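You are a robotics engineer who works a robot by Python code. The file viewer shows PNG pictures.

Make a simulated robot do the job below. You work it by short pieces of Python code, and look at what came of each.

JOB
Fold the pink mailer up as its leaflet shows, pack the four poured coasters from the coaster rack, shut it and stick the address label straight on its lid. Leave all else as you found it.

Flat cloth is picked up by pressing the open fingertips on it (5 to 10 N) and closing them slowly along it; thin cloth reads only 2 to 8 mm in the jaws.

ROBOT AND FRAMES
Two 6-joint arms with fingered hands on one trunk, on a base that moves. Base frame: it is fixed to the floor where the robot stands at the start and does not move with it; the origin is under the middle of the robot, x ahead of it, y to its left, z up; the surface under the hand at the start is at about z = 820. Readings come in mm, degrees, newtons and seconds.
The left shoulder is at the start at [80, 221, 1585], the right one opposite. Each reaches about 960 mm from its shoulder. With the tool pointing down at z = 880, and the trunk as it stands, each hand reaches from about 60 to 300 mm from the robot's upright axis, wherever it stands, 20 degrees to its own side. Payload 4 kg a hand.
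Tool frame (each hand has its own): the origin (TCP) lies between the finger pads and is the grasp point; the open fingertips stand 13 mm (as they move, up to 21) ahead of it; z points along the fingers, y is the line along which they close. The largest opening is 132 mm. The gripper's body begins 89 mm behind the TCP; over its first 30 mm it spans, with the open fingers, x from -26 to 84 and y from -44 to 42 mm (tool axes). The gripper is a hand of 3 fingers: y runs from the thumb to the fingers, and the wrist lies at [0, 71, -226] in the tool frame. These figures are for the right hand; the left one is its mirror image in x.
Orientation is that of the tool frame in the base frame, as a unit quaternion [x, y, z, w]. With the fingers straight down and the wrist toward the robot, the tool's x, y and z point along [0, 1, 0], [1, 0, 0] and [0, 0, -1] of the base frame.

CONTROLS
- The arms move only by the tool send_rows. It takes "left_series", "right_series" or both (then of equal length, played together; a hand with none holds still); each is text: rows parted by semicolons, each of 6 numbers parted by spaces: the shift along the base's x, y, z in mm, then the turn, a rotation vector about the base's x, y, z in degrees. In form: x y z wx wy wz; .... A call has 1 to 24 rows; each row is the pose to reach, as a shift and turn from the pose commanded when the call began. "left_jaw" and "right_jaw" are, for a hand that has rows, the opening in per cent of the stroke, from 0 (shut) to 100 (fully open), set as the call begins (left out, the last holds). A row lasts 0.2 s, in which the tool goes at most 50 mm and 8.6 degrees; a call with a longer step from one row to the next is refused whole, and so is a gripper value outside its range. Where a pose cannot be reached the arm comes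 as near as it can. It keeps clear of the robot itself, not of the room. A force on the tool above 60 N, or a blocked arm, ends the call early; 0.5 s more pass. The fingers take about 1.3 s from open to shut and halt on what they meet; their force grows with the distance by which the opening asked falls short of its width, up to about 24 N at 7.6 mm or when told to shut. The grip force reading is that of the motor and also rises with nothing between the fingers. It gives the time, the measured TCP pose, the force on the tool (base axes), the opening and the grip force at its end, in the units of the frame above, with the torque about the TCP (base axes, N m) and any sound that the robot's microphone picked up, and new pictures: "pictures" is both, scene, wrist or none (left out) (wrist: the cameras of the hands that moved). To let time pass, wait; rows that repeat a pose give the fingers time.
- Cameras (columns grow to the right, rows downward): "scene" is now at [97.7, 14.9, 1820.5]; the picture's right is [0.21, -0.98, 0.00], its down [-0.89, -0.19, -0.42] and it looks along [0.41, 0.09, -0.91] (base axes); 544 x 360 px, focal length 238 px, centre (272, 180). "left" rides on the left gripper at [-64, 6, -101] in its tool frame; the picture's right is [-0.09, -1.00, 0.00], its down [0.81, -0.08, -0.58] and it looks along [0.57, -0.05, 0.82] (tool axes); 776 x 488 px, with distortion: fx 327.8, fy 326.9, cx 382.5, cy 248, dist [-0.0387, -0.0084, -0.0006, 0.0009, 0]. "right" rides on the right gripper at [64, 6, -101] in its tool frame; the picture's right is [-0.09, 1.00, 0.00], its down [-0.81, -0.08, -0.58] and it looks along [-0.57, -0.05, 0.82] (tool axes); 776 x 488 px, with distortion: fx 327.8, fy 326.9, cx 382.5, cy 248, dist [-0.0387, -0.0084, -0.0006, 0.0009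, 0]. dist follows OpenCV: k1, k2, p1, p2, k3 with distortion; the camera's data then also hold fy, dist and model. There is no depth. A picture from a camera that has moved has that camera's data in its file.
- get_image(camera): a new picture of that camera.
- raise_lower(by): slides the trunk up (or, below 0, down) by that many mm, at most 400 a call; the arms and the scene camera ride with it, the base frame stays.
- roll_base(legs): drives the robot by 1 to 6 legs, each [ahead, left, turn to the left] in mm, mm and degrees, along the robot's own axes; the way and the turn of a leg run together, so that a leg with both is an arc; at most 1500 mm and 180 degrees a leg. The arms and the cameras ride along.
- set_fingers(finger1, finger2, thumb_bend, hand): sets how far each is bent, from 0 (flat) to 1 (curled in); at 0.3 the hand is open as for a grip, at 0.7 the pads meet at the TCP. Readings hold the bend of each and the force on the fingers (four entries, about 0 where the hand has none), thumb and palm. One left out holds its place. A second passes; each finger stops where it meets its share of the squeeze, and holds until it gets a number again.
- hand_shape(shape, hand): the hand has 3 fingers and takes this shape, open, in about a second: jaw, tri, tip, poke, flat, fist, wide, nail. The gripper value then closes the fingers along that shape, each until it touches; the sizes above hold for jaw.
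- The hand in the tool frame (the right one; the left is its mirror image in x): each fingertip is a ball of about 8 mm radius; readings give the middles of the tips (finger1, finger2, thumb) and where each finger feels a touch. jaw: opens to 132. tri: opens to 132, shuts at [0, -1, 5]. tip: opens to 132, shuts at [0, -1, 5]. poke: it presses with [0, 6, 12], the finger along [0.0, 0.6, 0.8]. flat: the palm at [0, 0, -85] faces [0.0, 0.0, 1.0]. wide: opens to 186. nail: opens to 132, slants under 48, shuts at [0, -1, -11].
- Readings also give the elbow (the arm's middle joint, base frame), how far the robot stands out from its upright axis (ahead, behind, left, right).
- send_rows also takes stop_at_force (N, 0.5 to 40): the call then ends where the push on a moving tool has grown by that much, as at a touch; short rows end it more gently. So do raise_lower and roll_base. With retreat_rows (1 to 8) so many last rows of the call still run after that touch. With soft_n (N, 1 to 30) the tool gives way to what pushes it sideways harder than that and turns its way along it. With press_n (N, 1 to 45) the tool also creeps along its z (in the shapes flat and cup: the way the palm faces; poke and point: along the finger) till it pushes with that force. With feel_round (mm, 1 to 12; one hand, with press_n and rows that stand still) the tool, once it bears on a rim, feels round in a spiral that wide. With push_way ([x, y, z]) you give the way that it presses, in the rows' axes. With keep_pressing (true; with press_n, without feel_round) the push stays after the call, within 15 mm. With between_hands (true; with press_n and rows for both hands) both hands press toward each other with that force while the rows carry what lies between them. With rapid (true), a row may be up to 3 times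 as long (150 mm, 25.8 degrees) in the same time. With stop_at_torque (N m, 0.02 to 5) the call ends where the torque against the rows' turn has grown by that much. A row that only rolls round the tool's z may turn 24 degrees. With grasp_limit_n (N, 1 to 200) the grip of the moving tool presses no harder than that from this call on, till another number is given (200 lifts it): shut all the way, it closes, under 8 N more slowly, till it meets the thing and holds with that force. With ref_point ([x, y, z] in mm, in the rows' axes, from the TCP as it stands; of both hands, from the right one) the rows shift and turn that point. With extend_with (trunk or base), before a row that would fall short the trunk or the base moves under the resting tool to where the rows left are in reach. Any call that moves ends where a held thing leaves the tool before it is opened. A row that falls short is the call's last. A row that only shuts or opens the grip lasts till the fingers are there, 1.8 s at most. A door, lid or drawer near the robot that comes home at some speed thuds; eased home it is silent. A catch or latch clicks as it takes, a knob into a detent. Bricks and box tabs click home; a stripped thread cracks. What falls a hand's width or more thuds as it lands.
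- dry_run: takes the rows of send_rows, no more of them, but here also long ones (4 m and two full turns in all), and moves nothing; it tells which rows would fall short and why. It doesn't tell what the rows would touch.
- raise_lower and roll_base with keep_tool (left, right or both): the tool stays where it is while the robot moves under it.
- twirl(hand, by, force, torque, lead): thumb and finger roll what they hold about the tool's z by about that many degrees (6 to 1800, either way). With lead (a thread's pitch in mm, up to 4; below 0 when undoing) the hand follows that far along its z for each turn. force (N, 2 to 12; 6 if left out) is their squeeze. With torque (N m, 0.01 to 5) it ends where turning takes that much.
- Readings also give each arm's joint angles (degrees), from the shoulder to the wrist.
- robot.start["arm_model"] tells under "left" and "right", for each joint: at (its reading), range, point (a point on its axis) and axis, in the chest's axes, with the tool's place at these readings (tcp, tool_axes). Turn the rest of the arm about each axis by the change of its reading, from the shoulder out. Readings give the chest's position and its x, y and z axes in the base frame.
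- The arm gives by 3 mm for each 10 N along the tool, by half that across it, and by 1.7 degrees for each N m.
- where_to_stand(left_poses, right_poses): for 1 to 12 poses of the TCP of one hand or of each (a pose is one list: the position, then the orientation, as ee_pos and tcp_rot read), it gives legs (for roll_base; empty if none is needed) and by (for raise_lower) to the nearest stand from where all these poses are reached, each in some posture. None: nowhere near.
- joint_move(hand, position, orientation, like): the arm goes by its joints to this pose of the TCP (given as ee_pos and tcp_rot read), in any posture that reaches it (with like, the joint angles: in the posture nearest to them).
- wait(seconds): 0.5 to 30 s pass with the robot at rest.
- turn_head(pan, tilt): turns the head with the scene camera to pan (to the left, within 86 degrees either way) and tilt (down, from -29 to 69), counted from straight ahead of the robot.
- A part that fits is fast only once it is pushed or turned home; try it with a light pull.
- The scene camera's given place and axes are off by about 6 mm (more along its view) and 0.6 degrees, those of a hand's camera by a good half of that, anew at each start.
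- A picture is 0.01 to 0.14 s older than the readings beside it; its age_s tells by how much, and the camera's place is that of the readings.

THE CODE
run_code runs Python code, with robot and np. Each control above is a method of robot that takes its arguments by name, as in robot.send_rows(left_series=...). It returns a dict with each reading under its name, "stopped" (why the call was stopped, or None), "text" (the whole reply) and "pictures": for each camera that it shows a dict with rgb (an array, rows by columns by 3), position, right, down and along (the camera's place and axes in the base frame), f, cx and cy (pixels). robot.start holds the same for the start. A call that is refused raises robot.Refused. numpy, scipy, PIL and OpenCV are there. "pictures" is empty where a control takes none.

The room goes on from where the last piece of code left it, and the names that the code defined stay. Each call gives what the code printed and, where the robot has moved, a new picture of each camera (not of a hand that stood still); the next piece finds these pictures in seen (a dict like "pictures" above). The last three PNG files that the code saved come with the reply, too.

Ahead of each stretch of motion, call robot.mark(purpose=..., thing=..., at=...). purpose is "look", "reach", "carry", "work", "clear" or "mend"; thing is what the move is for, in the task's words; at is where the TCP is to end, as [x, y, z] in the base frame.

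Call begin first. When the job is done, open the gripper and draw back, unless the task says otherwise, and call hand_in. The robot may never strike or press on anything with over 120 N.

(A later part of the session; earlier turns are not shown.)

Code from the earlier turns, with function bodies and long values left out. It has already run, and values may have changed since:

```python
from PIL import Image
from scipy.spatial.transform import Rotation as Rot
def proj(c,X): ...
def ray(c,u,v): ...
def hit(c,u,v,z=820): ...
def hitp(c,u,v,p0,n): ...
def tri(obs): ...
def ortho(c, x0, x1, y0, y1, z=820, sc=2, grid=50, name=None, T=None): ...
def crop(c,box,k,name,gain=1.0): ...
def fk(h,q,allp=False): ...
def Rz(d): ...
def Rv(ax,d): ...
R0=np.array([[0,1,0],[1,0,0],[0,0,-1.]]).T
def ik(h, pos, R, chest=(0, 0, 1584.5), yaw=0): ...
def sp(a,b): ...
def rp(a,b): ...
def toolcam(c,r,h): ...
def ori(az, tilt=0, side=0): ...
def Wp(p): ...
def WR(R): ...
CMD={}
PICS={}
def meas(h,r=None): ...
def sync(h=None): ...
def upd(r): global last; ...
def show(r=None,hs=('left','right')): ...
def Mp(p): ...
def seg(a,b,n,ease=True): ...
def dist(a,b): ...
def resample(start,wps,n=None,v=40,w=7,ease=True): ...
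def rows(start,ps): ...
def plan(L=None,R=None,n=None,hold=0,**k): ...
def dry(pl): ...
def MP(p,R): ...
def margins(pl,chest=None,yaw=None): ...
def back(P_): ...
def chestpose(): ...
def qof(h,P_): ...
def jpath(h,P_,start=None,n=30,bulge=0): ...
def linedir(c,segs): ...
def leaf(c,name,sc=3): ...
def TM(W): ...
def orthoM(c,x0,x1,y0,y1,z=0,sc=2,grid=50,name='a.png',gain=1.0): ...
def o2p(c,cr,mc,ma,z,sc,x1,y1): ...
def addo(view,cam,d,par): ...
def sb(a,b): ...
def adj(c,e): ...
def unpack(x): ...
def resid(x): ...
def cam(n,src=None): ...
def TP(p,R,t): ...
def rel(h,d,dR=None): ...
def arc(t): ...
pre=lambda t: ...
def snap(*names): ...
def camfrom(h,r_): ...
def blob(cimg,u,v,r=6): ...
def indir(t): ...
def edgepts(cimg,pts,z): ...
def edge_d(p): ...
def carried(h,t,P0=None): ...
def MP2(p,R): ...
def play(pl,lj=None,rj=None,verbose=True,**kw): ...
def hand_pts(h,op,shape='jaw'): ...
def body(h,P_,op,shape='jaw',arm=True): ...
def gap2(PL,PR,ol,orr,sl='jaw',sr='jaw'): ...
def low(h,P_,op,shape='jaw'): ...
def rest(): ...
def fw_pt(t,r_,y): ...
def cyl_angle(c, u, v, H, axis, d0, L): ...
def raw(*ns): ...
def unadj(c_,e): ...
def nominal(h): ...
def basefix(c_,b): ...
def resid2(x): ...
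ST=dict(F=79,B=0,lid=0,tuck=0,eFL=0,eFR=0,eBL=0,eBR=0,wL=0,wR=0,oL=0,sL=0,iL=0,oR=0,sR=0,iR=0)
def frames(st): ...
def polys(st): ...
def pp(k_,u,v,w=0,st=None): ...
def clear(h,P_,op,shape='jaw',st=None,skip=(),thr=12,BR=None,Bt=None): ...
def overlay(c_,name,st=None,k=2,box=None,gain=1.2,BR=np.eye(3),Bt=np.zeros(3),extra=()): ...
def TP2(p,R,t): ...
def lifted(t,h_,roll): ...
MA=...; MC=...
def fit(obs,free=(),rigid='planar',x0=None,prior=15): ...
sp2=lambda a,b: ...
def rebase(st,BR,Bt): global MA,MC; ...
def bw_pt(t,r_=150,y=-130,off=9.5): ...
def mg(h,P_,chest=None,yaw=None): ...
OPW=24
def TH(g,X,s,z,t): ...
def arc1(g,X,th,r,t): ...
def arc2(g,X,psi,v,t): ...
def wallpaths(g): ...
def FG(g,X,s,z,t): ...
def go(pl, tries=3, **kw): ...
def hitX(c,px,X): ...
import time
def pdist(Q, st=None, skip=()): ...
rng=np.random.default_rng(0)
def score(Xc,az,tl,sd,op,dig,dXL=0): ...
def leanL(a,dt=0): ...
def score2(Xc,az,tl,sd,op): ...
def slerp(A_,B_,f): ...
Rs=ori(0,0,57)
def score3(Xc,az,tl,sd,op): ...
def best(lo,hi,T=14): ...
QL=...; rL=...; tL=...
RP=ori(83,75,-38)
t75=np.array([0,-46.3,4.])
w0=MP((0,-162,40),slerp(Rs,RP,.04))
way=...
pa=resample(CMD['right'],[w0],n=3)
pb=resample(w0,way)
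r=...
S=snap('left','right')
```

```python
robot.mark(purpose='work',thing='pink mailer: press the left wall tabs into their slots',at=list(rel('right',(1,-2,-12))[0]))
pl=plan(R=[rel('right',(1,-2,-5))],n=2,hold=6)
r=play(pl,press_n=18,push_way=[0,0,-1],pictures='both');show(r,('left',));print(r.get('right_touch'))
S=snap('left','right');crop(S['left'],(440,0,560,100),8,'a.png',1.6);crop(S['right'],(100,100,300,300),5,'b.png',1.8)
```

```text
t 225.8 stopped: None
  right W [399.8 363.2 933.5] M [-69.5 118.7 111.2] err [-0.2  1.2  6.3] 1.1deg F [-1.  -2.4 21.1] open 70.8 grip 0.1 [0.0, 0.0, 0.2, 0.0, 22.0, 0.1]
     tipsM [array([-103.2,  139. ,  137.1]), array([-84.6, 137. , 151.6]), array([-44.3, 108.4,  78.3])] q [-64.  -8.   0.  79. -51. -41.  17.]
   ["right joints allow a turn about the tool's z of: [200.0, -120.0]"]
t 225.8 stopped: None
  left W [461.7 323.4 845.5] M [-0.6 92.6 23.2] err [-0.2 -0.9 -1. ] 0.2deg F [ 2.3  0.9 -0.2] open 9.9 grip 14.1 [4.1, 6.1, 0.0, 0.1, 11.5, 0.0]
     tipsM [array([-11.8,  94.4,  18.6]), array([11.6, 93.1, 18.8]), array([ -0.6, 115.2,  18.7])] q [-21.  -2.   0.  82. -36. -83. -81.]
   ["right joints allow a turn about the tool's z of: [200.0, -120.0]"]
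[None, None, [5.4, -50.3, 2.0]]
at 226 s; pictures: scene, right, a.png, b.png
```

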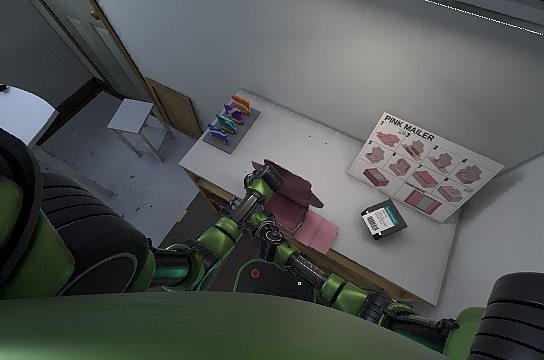

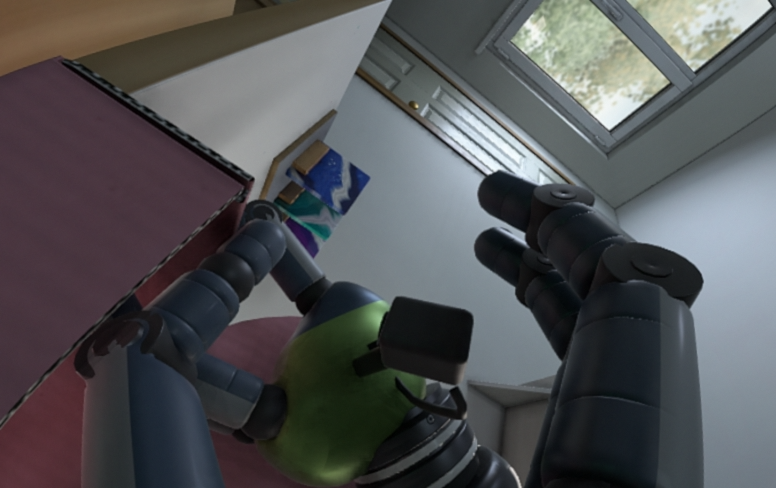

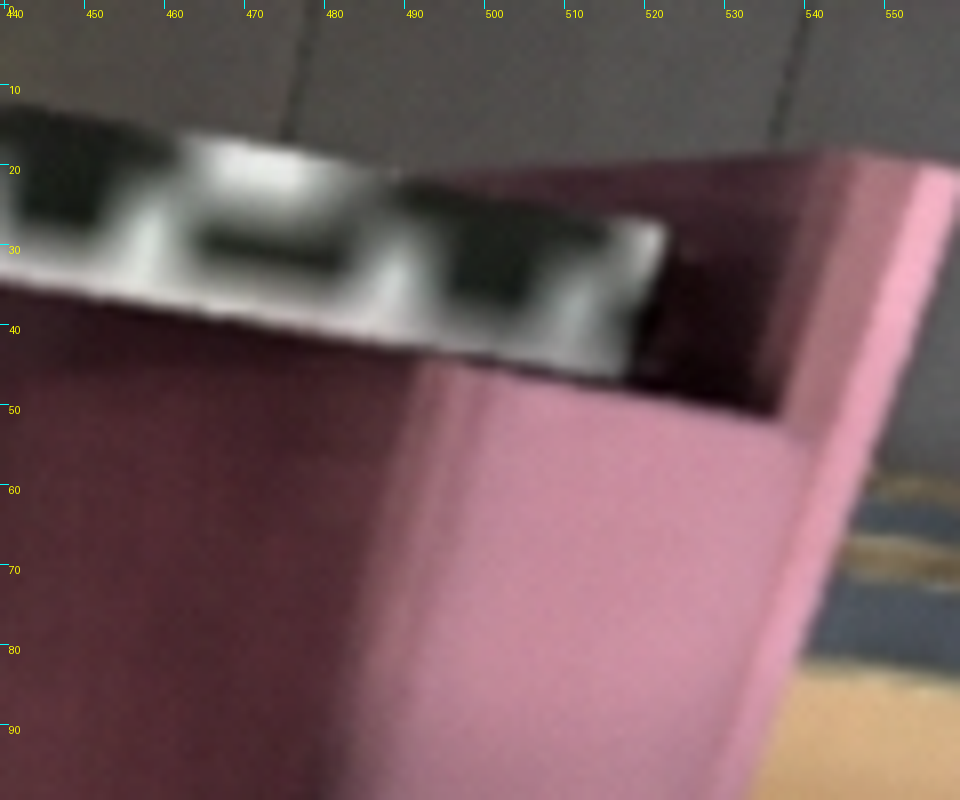

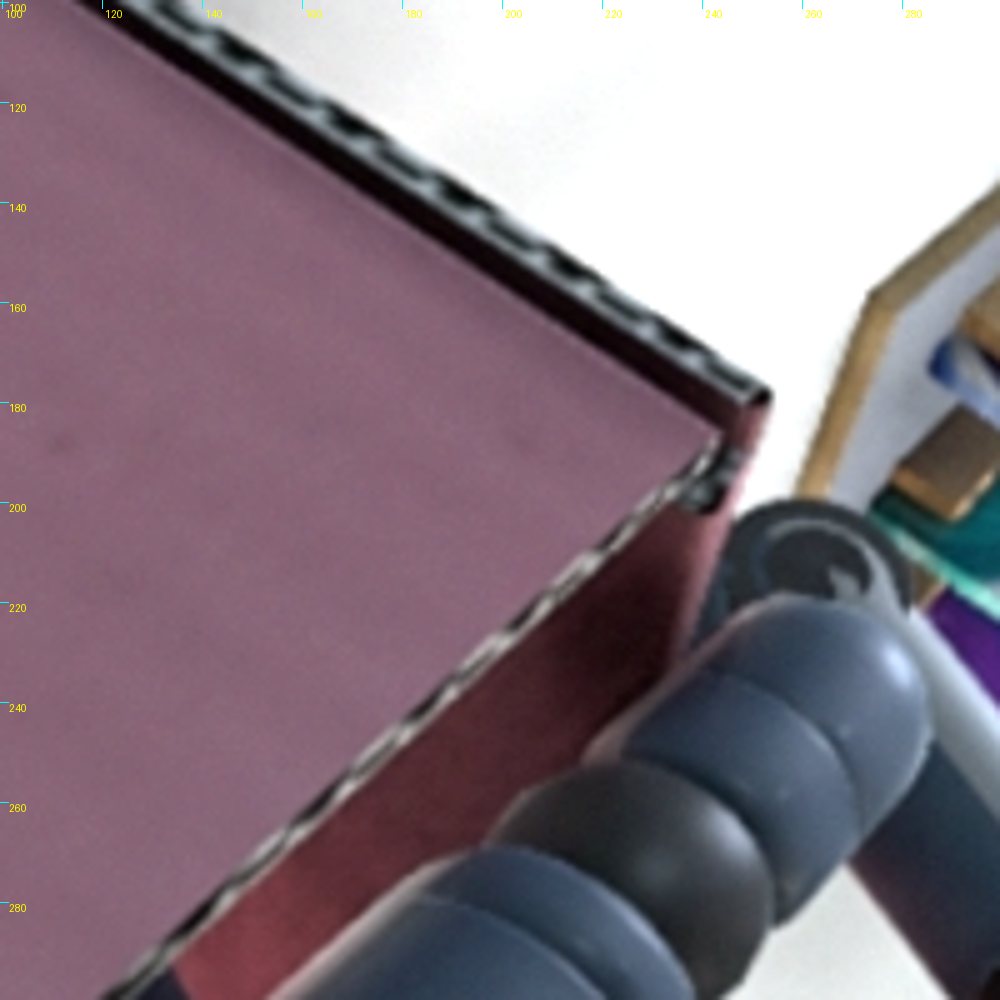

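```python
print(r['text'])
p,R=meas('right');print(Mp(p+R@np.array(r['right_touch'][2])))
p,R=meas('left');print([Mp(p+R@np.array(t)) for t in r['left_touch']])
overlay(S['left'],'a.png',k=2,st=dict(sL=90,iL=90))
crop(S['left'],(355,420,425,480),14,'b.png',1.6)
```

```text
clock: 225.8
left_ee_pos: [461.7, 323.4, 845.5]
left_tcp_rot: [0.994, -0.099, -0.003, 0.036]
left_force: [2.4, 0.4, -0.2]
left_mean force: [0.59, 1.41, 2.45]
left_moment: [0.0, 0.02, -0.06]
left_opening: 9.9
left_grip_force: 14.1
left_shape: wide
left_bend: [0.74, 0.74, 0.6]
left_finger forces: [4.1, 6.1, 0.0, 0.1, 11.5, 0.0]
left_fingertips: [[-11.2, -2.2, 4.4], [12.2, -0.6, 4.4], [0.3, -22.8, 2.9]]
left_touch: [[-11.1, -7.9, 4.2], [11.5, -6.4, 3.8], [0.1, -17.2, 3.5]]
left_joint angles: [-21.1, -2.5, 0.0, 81.5, -36.0, -83.0, -80.6]
left_elbow: [131.1, 358.5, 1177.0]
right_ee_pos: [399.8, 363.2, 933.5]
right_tcp_rot: [-0.078, 0.77, 0.523, 0.356]
right_force: [-1.5, -2.1, 21.1]
right_mean force: [0.31, -2.0, 16.43]
right_moment: [-0.5, -0.44, -0.08]
right_opening: 70.8
right_grip_force: 0.1
right_shape: wide
right_bend: [0.48, 0.47, 0.49]
right_finger forces: [0.0, 0.0, 0.2, 0.0, 22.0, 0.1]
right_fingertips: [[11.6, 45.5, 4.6], [-12.1, 45.0, 5.0], [0.4, -42.5, 3.9]]
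right_touch: [-, -, [5.4, -50.3, 2.0]]
right_joint angles: [-63.9, -8.0, 0.0, 79.0, -51.0, -40.6, 17.2]
right_elbow: [153.9, -89.6, 1176.9]
right joints allow a turn about the tool's z of: [200.0, -120.0]
trunk travel left (down, up): [-808.0, 32.0]
robot x, y, heading: [58.9, 134.3, 6.1]
stands out: [472.0, 290.0, 313.0, 317.0]
chest position: [55.5, 132.7, 1555.1]
chest axes: [[0.9942, 0.1075, 0.0001], [-0.1075, 0.9942, 0.0004], [-0.0001, -0.0004, 1.0]]
head pan, tilt: [12.3, 64.9]
[-44.2 104.5  69.7]
[array([-11.8, 100.1,  18.4]), array([10.8, 98.9, 19. ]), array([ -0.7, 109.5,  18.5])]
at 226 s; pictures: a.png, b.png
```

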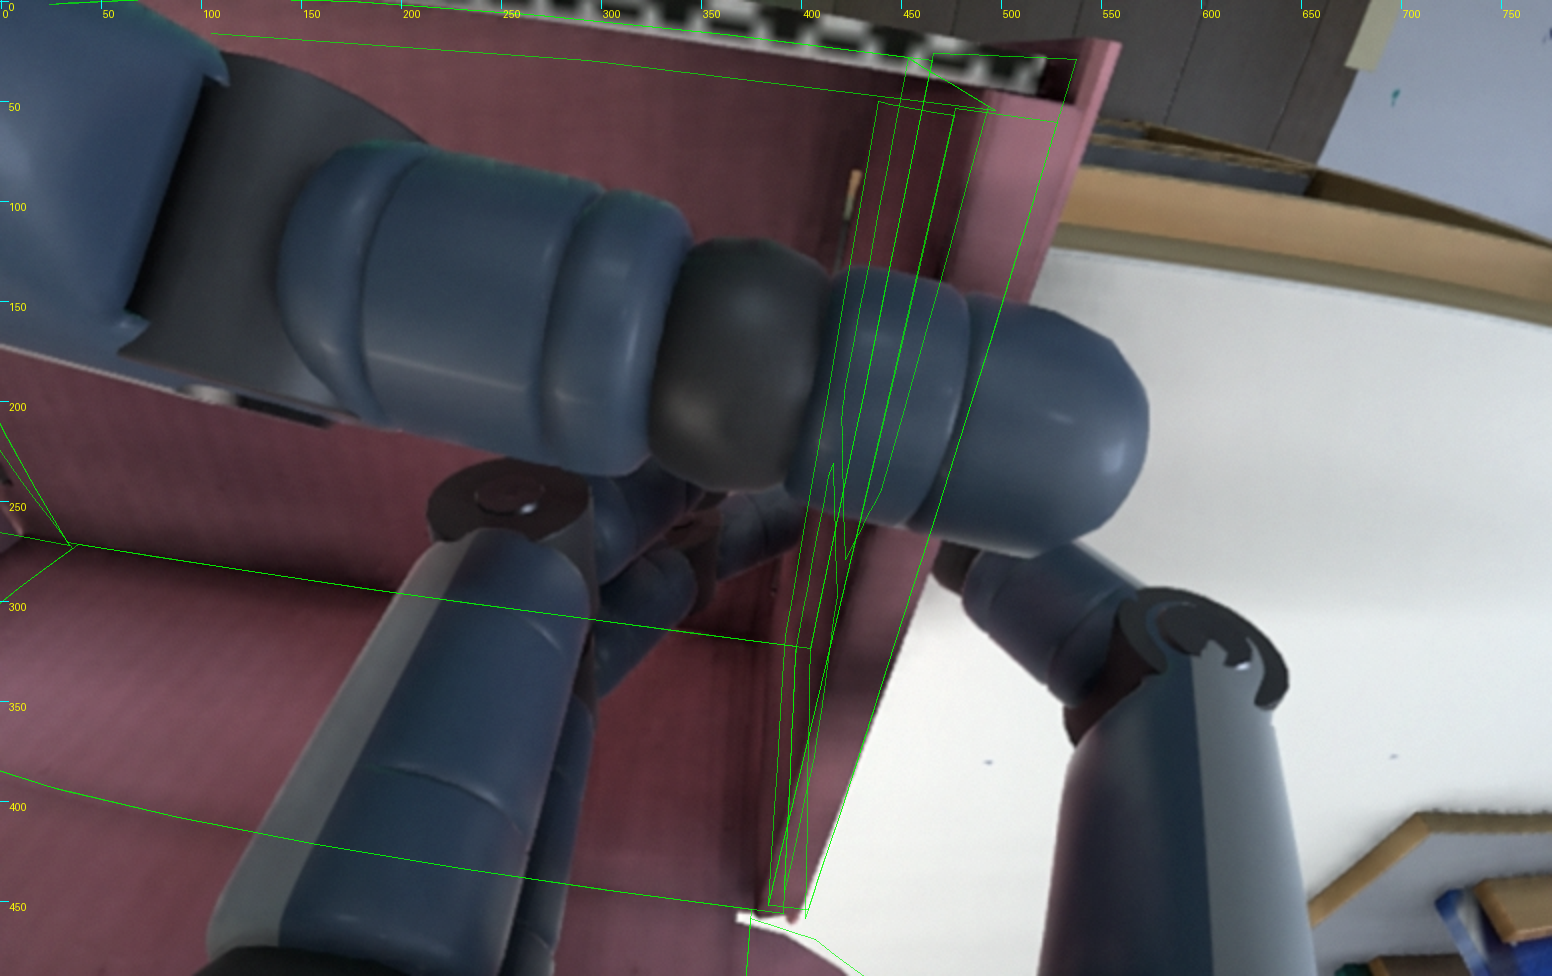

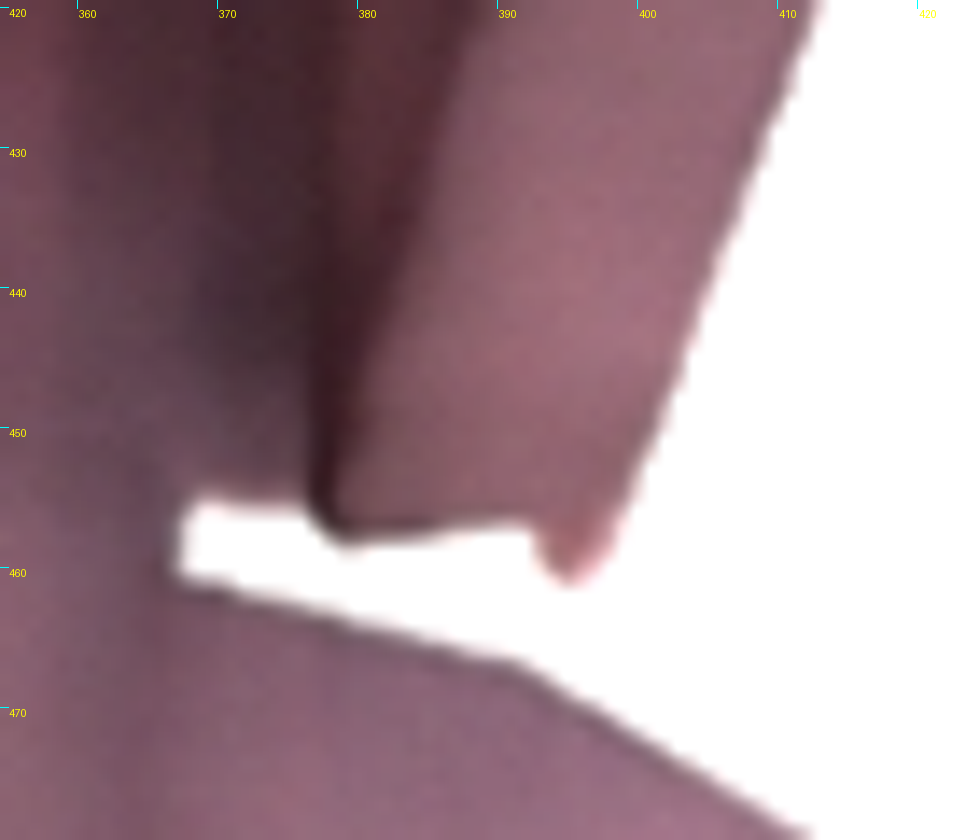

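```python
pl=plan(R=[rel('right',(1,-4,0))],n=3,hold=4)
r=play(pl,press_n=28,push_way=[0,0,-1],keep_pressing=True);show(r,('left',))
p,R=meas('right');print(Mp(p+R@np.array(r['right_touch'][2])))
S=snap('left','right');crop(S['left'],(355,420,425,480),14,'b.png',1.6)
Image.fromarray(S['left']['rgb']).save('a.png')
```

```text
t 227.8 stopped: None
  right W [399.2 363.3 933.8] M [-70.1 118.6 111.5] err [-1.   5.5  8.8] 1.5deg F [-4.3 -0.3 29.4] open 72.6 grip 0.2 [0.0, 0.0, 0.0, 0.0, 30.1, 0.0]
     tipsM [array([-104.1,  138.7,  137.3]), array([-85.5, 136.7, 151.9]), array([-43.3, 108.1,  78. ])] q [-64.  -8.   0.  79. -52. -40.  18.]
   ["right joints allow a turn about the tool's z of: [200.0, -120.0]"]
t 227.8 stopped: None
  left W [461.7 323.1 845.5] M [-0.6 92.3 23.2] err [-0.2 -1.2 -1. ] 0.3deg F [2.8 0.5 0.6] open 8.9 grip 14.3 [4.0, 6.1, 0.0, 0.0, 10.8, 0.0]
     tipsM [array([-12.7,  93.7,  18.2]), array([11.6, 92.7, 18.8]), array([ -0.5, 114.9,  18.6])] q [-21.  -2.   0.  81. -36. -83. -80.]
   ["right joints allow a turn about the tool's z of: [200.0, -120.0]"]
[-42.3 104.6  68.6]
at 228 s; pictures: scene, b.png, a.png
```

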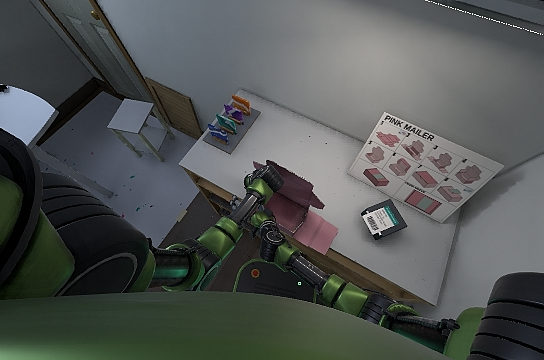

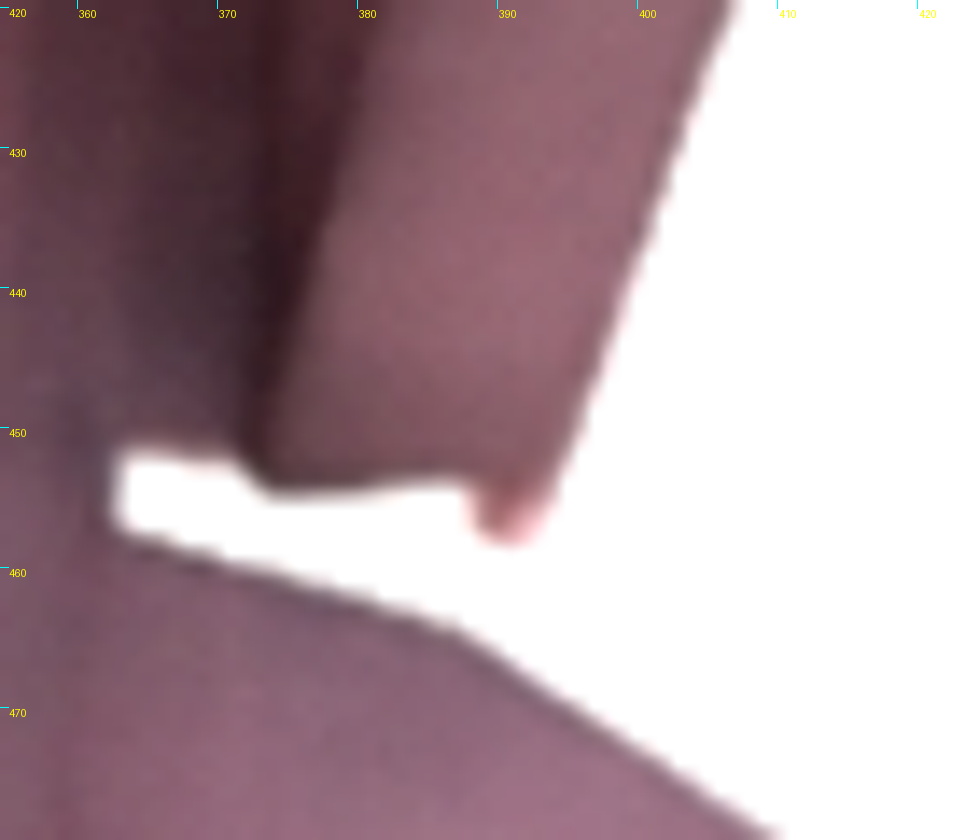

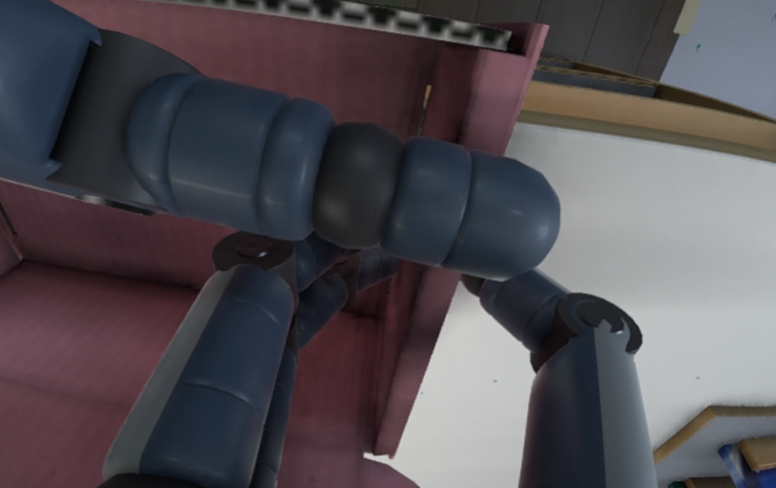

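```python
r=upd(robot.set_fingers(finger1=0.69,finger2=0.69,hand='left'));show(r);print(r.get('left_touch'),r['left_bend'])
S=snap('left');crop(S['left'],(340,30,560,330),4,'a.png',1.8)
```

```text
t 229.4 stopped: None
  left W [461.5 323.3 846. ] M [-0.8 92.5 23.7] err [-0.4 -1.  -0.5] 0.3deg F [0.  0.9 1.7] open 18.0 grip 0.5 [0.0, 0.0, 0.0, 0.0, 1.1, 0.0]
     tipsM [array([-12.4,  85.5,  16. ]), array([11.6, 85.3, 16.1]), array([ -1.6, 115.7,  19.8])] q [-21.  -2.   0.  81. -36. -83. -80.]
  right W [399.  364.2 935.2] M [-70.5 119.5 112.9] err [-1.2  6.4 10.2] 1.6deg F [-4.5  2.1 29.9] open 74.6 grip 0.0 [0.0, 0.0, 0.0, 0.0, 33.4, 0.0]
     tipsM [array([-104.6,  139.5,  138.6]), array([-86. , 137.5, 153.3]), array([-41.8, 108.1,  77.3])] q [-64.  -8.   0.  79. -52. -40.  17.]
   ['heard: click, click']
[None, None, [-0.5, -16.4, 4.7]] [0.7, 0.7, 0.6]
at 229 s; pictures: scene, left, a.png
```

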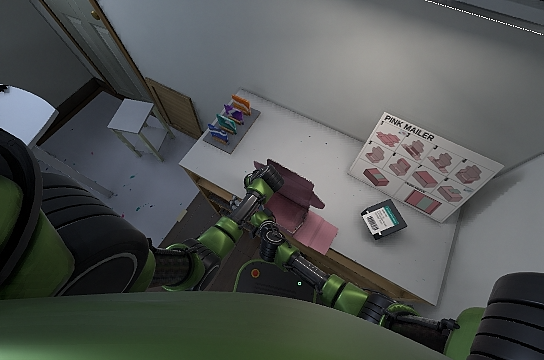

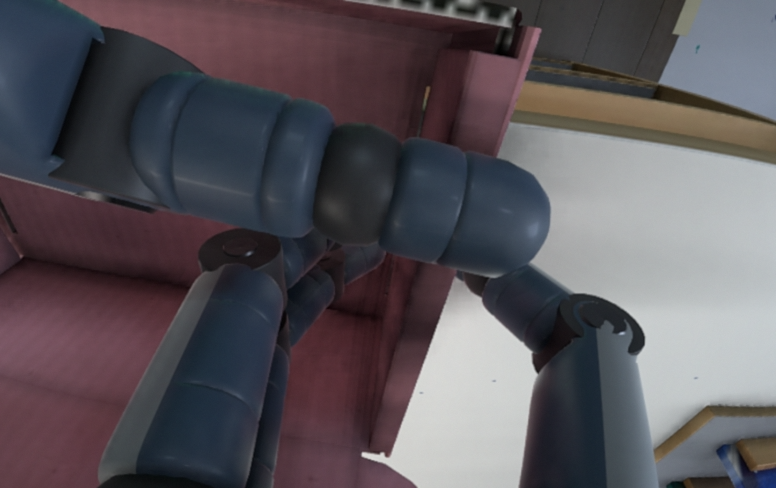

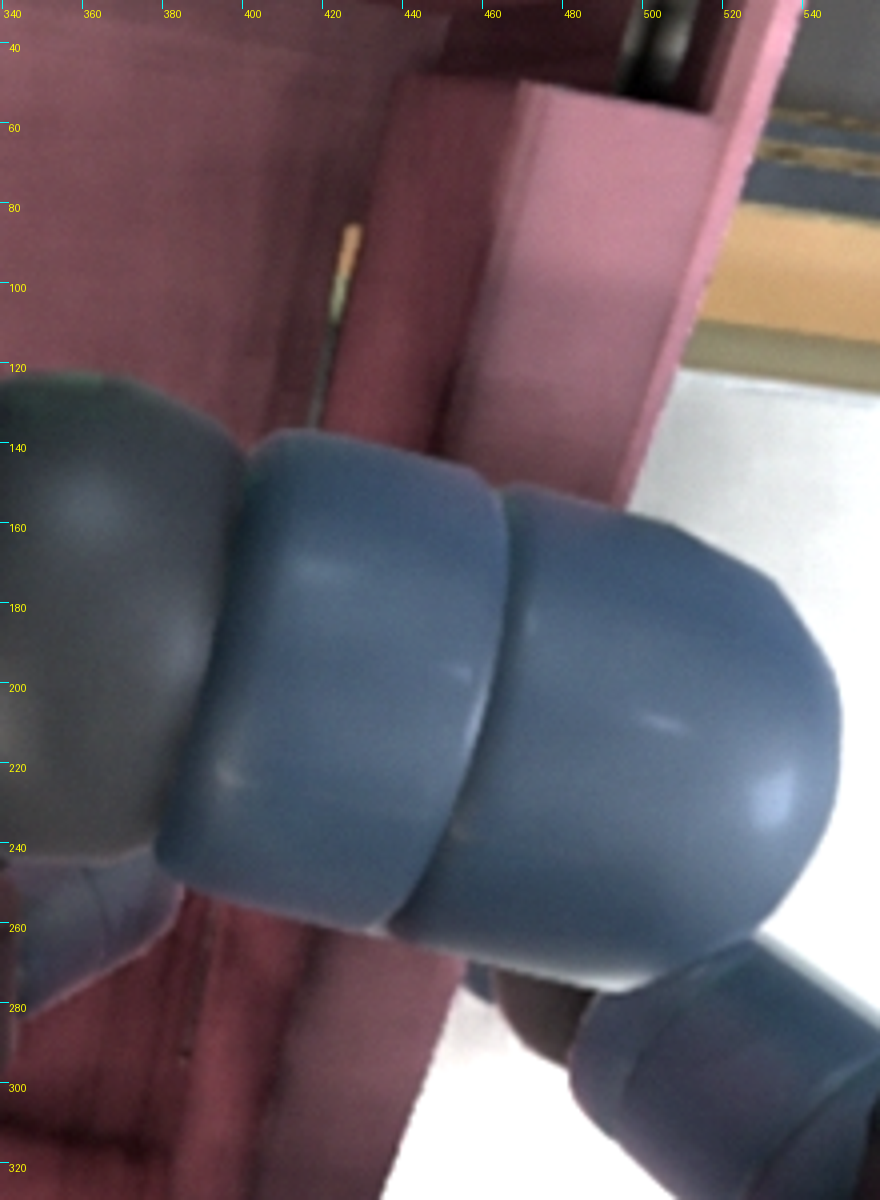

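```python
ST.update(oL=90,sL=90,iL=90,F=87,B=89);FR=frames(ST)
HL=ori(0,24,-10)
Rw1=[rel('right',(0,4,22)),TP((-43,30,95),RP,t75),TP((-40,-70,100),ori(85,68,-28),t75)]
pR1=resample(CMD['right'],Rw1[:1],n=2)+resample(Rw1[0],Rw1[1:],n=7)
Lw1=[MP((-1,100,60),ori(-90,6,-3)),MP((-1,98,97),ori(-88,10,-8))]
pL1=[CMD['left']]*4+resample(CMD['left'],Lw1,n=5)
margins({'left':pL1,'right':pR1})
for a,b in zip(pL1,pR1): print(Mp(a[0]).round(),Mp(b[0]).round(),gap2(a,b,41,75),clear('left',a,41,thr=8),clear('right',b,75,thr=8))
A,B,C,D=wallpaths(-1)
Rw2=[TH(-1,-42,170,85,58),TH(-1,-50,250,50,52),TH(-1,-52,272,4,50),TH(-1,-52,265,-13,50)]
Lw2=[MP((2,85,108),ori(-60,16,-14)),MP((8,64,100),ori(-22,24,-13)),MP((11,58,70),ori(-4,25,-10)),MP((12,58,20),HL)]
n=max(len(resample(pR1[-1],Rw2)),len(resample(pL1[-1],Lw2)))
pR2=resample(pR1[-1],Rw2,n=n);pL2=resample(pL1[-1],Lw2,n=n);margins({'left':pL2,'right':pR2})
for i,(a,b) in enumerate(zip(pL2,pR2)): print(Mp(a[0]).round(),Mp(b[0]).round(),gap2(a,b,10,50)[0],clear('left',a,max(0,41-15*i),thr=10),clear('right',b,max(24,75-15*i),thr=10))
```

```text
left [32, 32, 32, 32, 30, 27, 23, 19, 17]
right [44, 44, 45, 45, 46, 42, 38, 35, 33]
[-1. 94. 24.] [-68. 115. 114.] (13, 'f_mid', 't_mid') {'oL': (5, 't_dist')} {'eFL': (3, 't_dist'), 'oL': (1, 't_dist'), 'sL': (-1, 't_dist'), 'iL': (0, 't_dist')}
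[-1. 94. 24.] [-68. 117. 125.] (13, 'f_prox', 't_mid') {'oL': (5, 't_dist')} {}
[-1. 94. 24.] [-68. 100. 126.] (12, 'f_prox', 't_mid') {'oL': (5, 't_dist')} {}
[-1. 94. 24.] [-69.  76. 128.] (11, 'f_prox', 't_dist') {'oL': (5, 't_dist')} {}
[-1. 96. 36.] [-70.  47. 131.] (16, 'f_mid', 't_dist') {'oL': (7, 't_dist')} {}
[-1. 99. 52.] [-67.  16. 133.] (41, 'f_mid', 't_dist') {'tuck': (7, 'wrist')} {}
[-1. 99. 70.] [-64. -13. 136.] (71, 'cam', 'f_dist') {'tuck': (4, 'wrist')} {}
[-1. 99. 86.] [-61. -37. 138.] (84, 'f_mid', 'f_dist') {'tuck': (2, 'wrist')} {}
[-1. 98. 97.] [-60. -55. 139.] (93, 'f_mid', 'f_dist') {'tuck': (2, 'wrist')} {}
left [14, 12, 9, 6, 3, 1, 0, 0, 0, 1, 3, 5, 8, 11, 15, 19]
right [33, 32, 32, 32, 32, 33, 35, 36, 36, 36, 36, 36, 37, 38, 39, 39]
[-1. 96. 98.] [-58. -63. 137.] 106 {'tuck': (2, 'wrist')} {}
[ -0.  94. 100.] [-57. -72. 134.] 113 {'tuck': (2, 'wrist')} {}
[  0.  92. 102.] [-55. -84. 130.] 122 {'tuck': (3, 'wrist')} {}
[  1.  89. 104.] [-53. -97. 126.] 133 {'tuck': (5, 'wrist')} {}
[  2.  87. 107.] [ -50. -111.  121.] 145 {'tuck': (9, 'wrist')} {}
[  3.  83. 107.] [ -48. -126.  117.] 157 {} {}
[  4.  79. 106.] [ -45. -142.  111.] 168 {} {}
[  5.  75. 104.] [ -43. -158.  106.] 180 {} {}
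[  6.  71. 103.] [ -44. -179.   97.] 199 {} {}
[  7.  67. 101.] [ -46. -201.   87.] 218 {} {}
[ 8. 64. 99.] [ -48. -223.   77.] 232 {} {}
[ 9. 62. 88.] [ -50. -242.   66.] 240 {} {}
[10. 60. 78.] [ -51. -250.   48.] 242 {} {}
[11. 58. 68.] [ -52. -258.   31.] 244 {} {}
[12. 58. 42.] [ -52. -259.   17.] 240 {} {}
[12. 58. 20.] [ -52. -255.    6.] 231 {'floor': (3, 't_dist'), 'F': (7, 't_prox')} {'iR': (8, 'f_dist')}
at 229 s; pictures: none, as the robot has not moved
```

```python
def oriW(az,fx,fy):
    z=np.array([np.tan(np.radians(fx)),np.tan(np.radians(fy)),-1]);z/=np.linalg.norm(z)
    ax=np.cross([0,0,-1.],z);s=np.linalg.norm(ax)
    Rl=np.eye(3) if s<1e-9 else Rot.from_rotvec(ax/s*np.arcsin(s)).as_matrix()
    return Rl@Rz(az)@R0
HL=ori(0,24,-10)
Lw1=[MP((-1,101,60),oriW(-90,6,-5)),MP((-1,100,98),oriW(-86,18,-9))]
pL1=[CMD['left']]*4+resample(CMD['left'],Lw1,n=5)
Lw2=[MP((4,86,110),oriW(-58,32,-12)),MP((10,66,100),oriW(-22,35,-12)),MP((14,58,68),oriW(-4,29,-11)),MP((15,58,20),HL)]
n=max(len(resample(pR1[-1],Rw2)),len(resample(pL1[-1],Lw2)))
pR2=resample(pR1[-1],Rw2,n=n);pL2=resample(pL1[-1],Lw2,n=n);margins({'left':pL1+pL2})
for a,b in zip(pL1,pR1): print(Mp(a[0]).round(),Mp(b[0]).round(),gap2(a,b,41,75),clear('left',a,41,thr=8))
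for i,(a,b) in enumerate(zip(pL2,pR2)): print(Mp(a[0]).round(),gap2(a,b,10,50)[0],clear('left',a,max(0,41-15*i),thr=10))
PH=MP((15,58,12),HL)
for nm,W in (('B',B),('C',C),('F',[FG(-1,0,56,90,0),FG(-1,0,56,90,6),FG(-1,0,55,82,12),FG(-1,0,54,68,17),FG(-1,0,54,46,11),FG(-1,0,79,26,8)])):
    print(nm,[(mg('right',a),gap2(PH,a,0,24)[0],clear('right',a,OPW,skip=('oR','sR','iR','eFR','eBR'),thr=8)) for a in W])
```

```text
left [32, 32, 32, 32, 32, 33, 35, 36, 37, 37, 36, 35, 34, 33, 31, 28, 25, 23, 22, 19, 17, 16, 17, 19]
[-1. 94. 24.] [-68. 115. 114.] (13, 'f_mid', 't_mid') {'oL': (5, 't_dist')}
[-1. 94. 24.] [-68. 117. 125.] (13, 'f_prox', 't_mid') {'oL': (5, 't_dist')}
[-1. 94. 24.] [-68. 100. 126.] (12, 'f_prox', 't_mid') {'oL': (5, 't_dist')}
[-1. 94. 24.] [-69.  76. 128.] (11, 'f_prox', 't_dist') {'oL': (5, 't_dist')}
[-1. 97. 41.] [-70.  47. 131.] (13, 'f_mid', 't_dist') {}
[ -1. 101.  63.] [-67.  16. 133.] (41, 'f_mid', 't_dist') {}
[ -1. 101.  77.] [-64. -13. 136.] (60, 'f_prox', 'f_dist') {}
[ -1. 100.  89.] [-61. -37. 138.] (73, 'f_prox', 'f_dist') {}
[ -1. 100.  98.] [-60. -55. 139.] (84, 'f_mid', 'f_dist') {}
[ -0.  98. 100.] 99 {}
[  0.  96. 101.] 106 {}
[  1.  93. 104.] 114 {}
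[  2.  90. 106.] 124 {}
[  4.  87. 109.] 136 {}
[  5.  83. 109.] 146 {}
[  6.  79. 106.] 154 {}
[  7.  75. 104.] 164 {}
[  9.  70. 102.] 181 {}
[ 10.  66. 100.] 200 {}
[11. 63. 89.] 217 {}
[13. 60. 78.] 229 {}
[14. 58. 69.] 238 {}
[15. 58. 42.] 238 {}
[15. 58. 20.] 231 {'floor': (3, 't_dist')}
B [(39, 208, {}), (38, 202, {}), (37, 195, {}), (38, 181, {}), (35, 162, {}), (32, 139, {}), (29, 114, {}), (28, 87, {}), (28, 68, {})]
C [(29, 57, {}), (28, 43, {}), (25, 31, {}), (16, 30, {}), (4, 27, {})]
F [(-7, 16, {}), (-3, 21, {}), (2, 23, {}), (9, 25, {}), (7, 23, {}), (8, 50, {})]
at 229 s; pictures: none, as the robot has not moved
```

```python
robot.mark(purpose='clear',thing='pink mailer: left wall',at=list(pR1[-1][0]))
r=go({'left':pL1,'right':pR1},lj=22,grasp_limit_n=200,pictures='wrist');sync()
S1={k:cam(k,r['pictures']) for k in r['pictures']}
overlay(S1['left'],'a.png',k=2);overlay(S1['right'],'b.png',k=2)
```

```text
t 232.2 stopped: None
  left W [464.6 329.9 921.9] M [ 0.8 99.6 99.6] err [ 1.7 -0.8  1.6] 0.2deg F [-0.6 -0.  -0.3] open 40.3 grip 0.1 [0.1, 0.1, 0.1, 0.0, 0.1, 0.0]
     tipsM [array([-8.2, 70.6, 95.3]), array([ 14.4,  72.1, 103.1]), array([  1.5, 128.6,  89.8])] q [-17. -15.   0. 105. -32. -77. -78.]
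  right W [373.4 192.7 962. ] M [-59.7 -53.6 139.7] err [0.1 1.  0.5] 0.2deg F [1.  0.9 0.4] open 75.2 grip 0.1 [0.0, 0.0, 0.0, 0.0, 0.0, 0.0]
     tipsM [array([-86.9, -29.9, 170.1]), array([-65.8, -31.6, 180.6]), array([-39.6, -69.2, 100.1])] q [-44. -33.   0. 108. -19. -39. -19.]
   ["left joints allow a turn about the tool's z of: [70.0, -80.0]", "right joints allow a turn about the tool's z of: [220.0, -110.0]"]
at 232 s; pictures: scene, right, left, a.png, b.png
```

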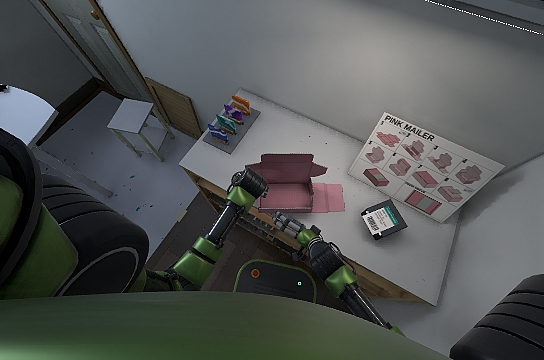

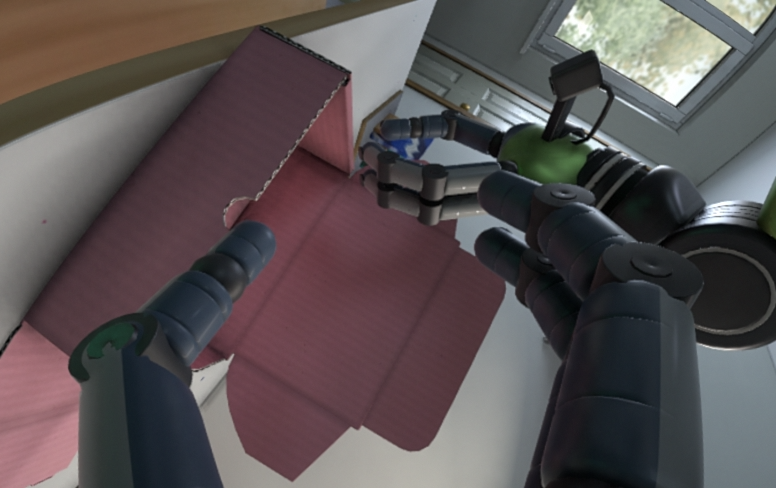

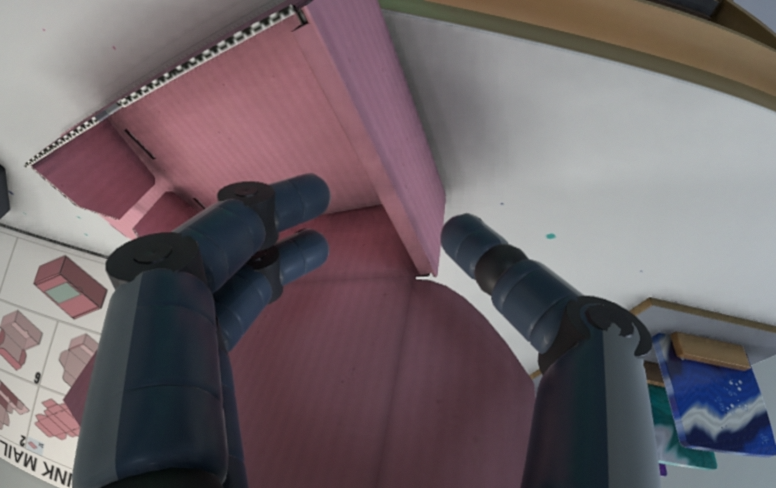

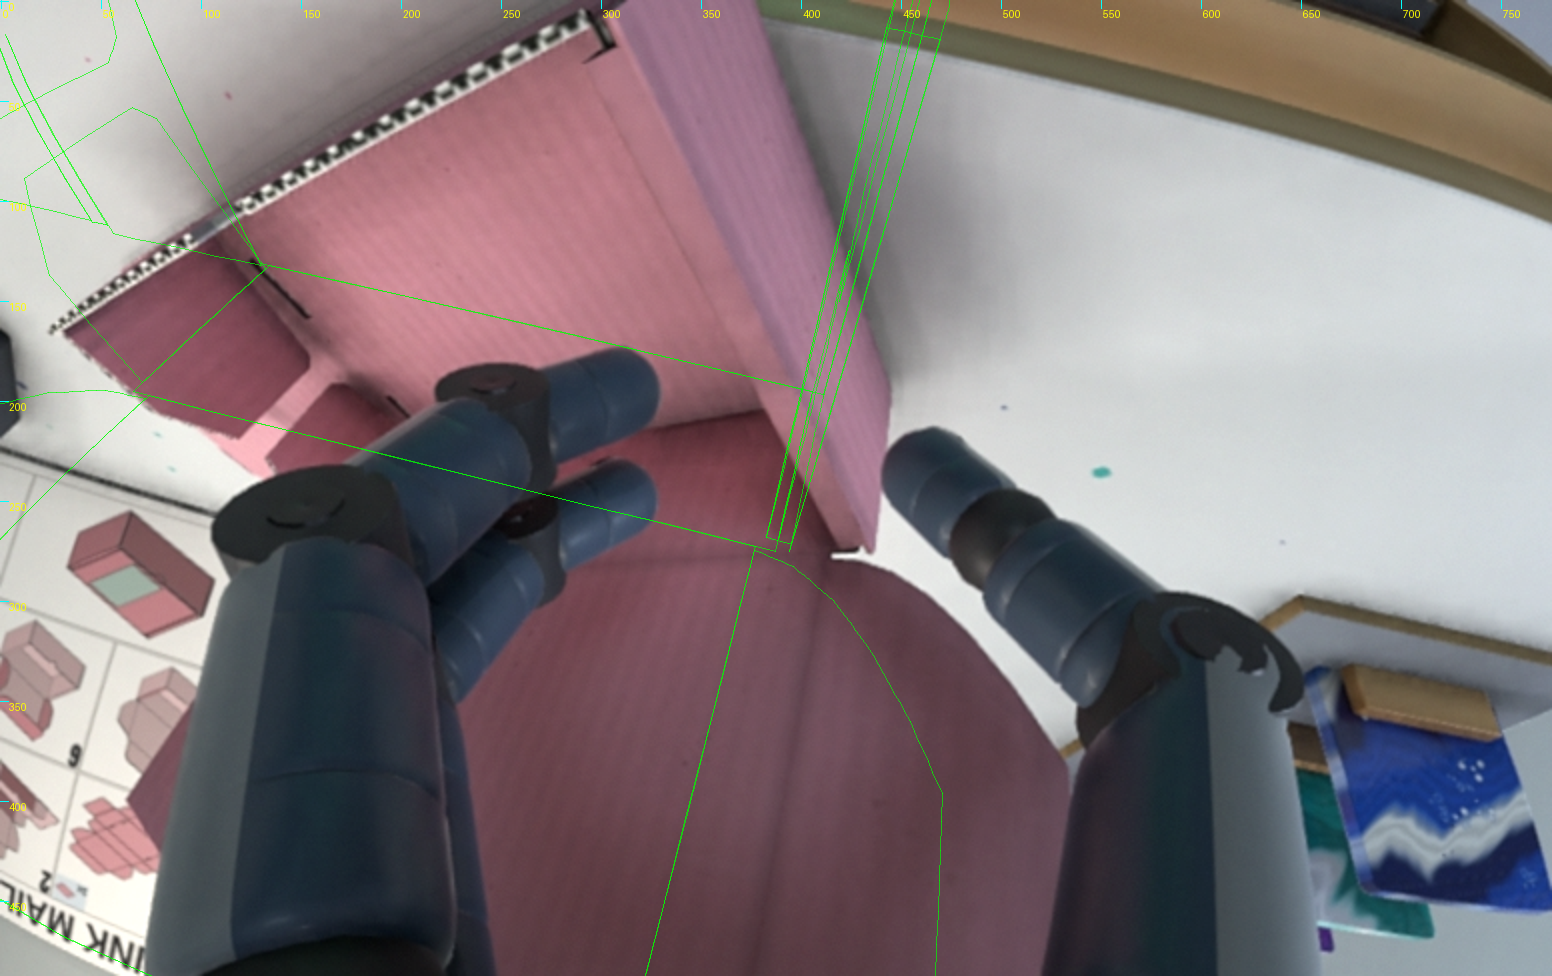

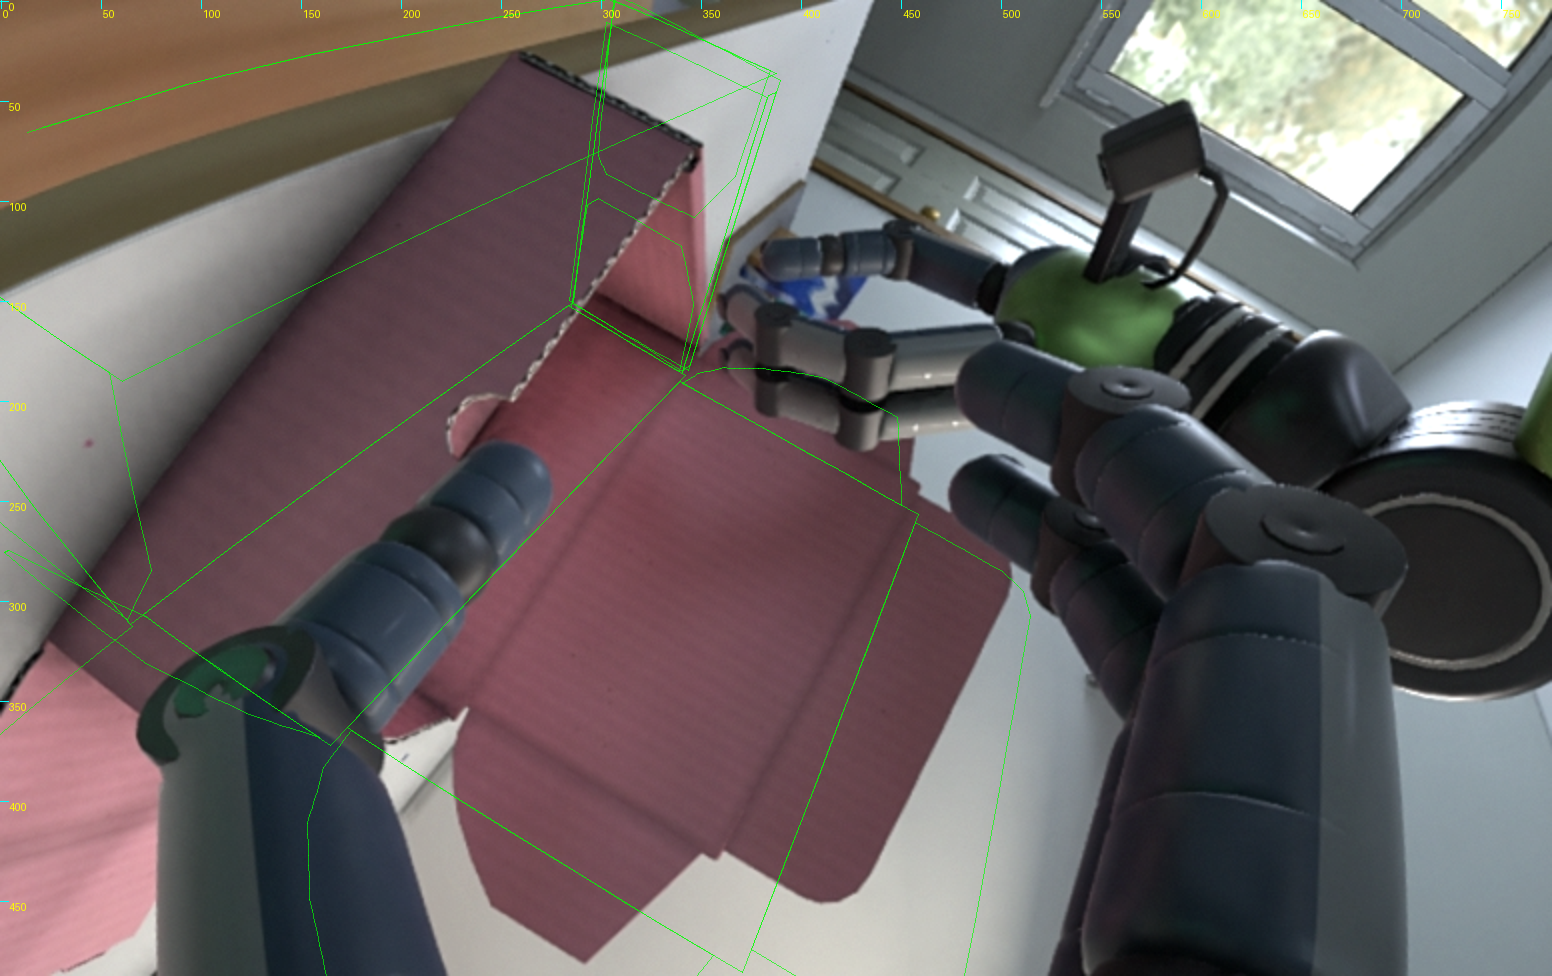

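```python
S=snap('scene','left','right');PICS['swung']=S
crop(S['scene'],(230,135,370,235),8,'a.png',1.3)
crop(S['right'],(0,0,520,488),2,'b.png',1.5)
```

```text
at 232 s; pictures: a.png, b.png
```

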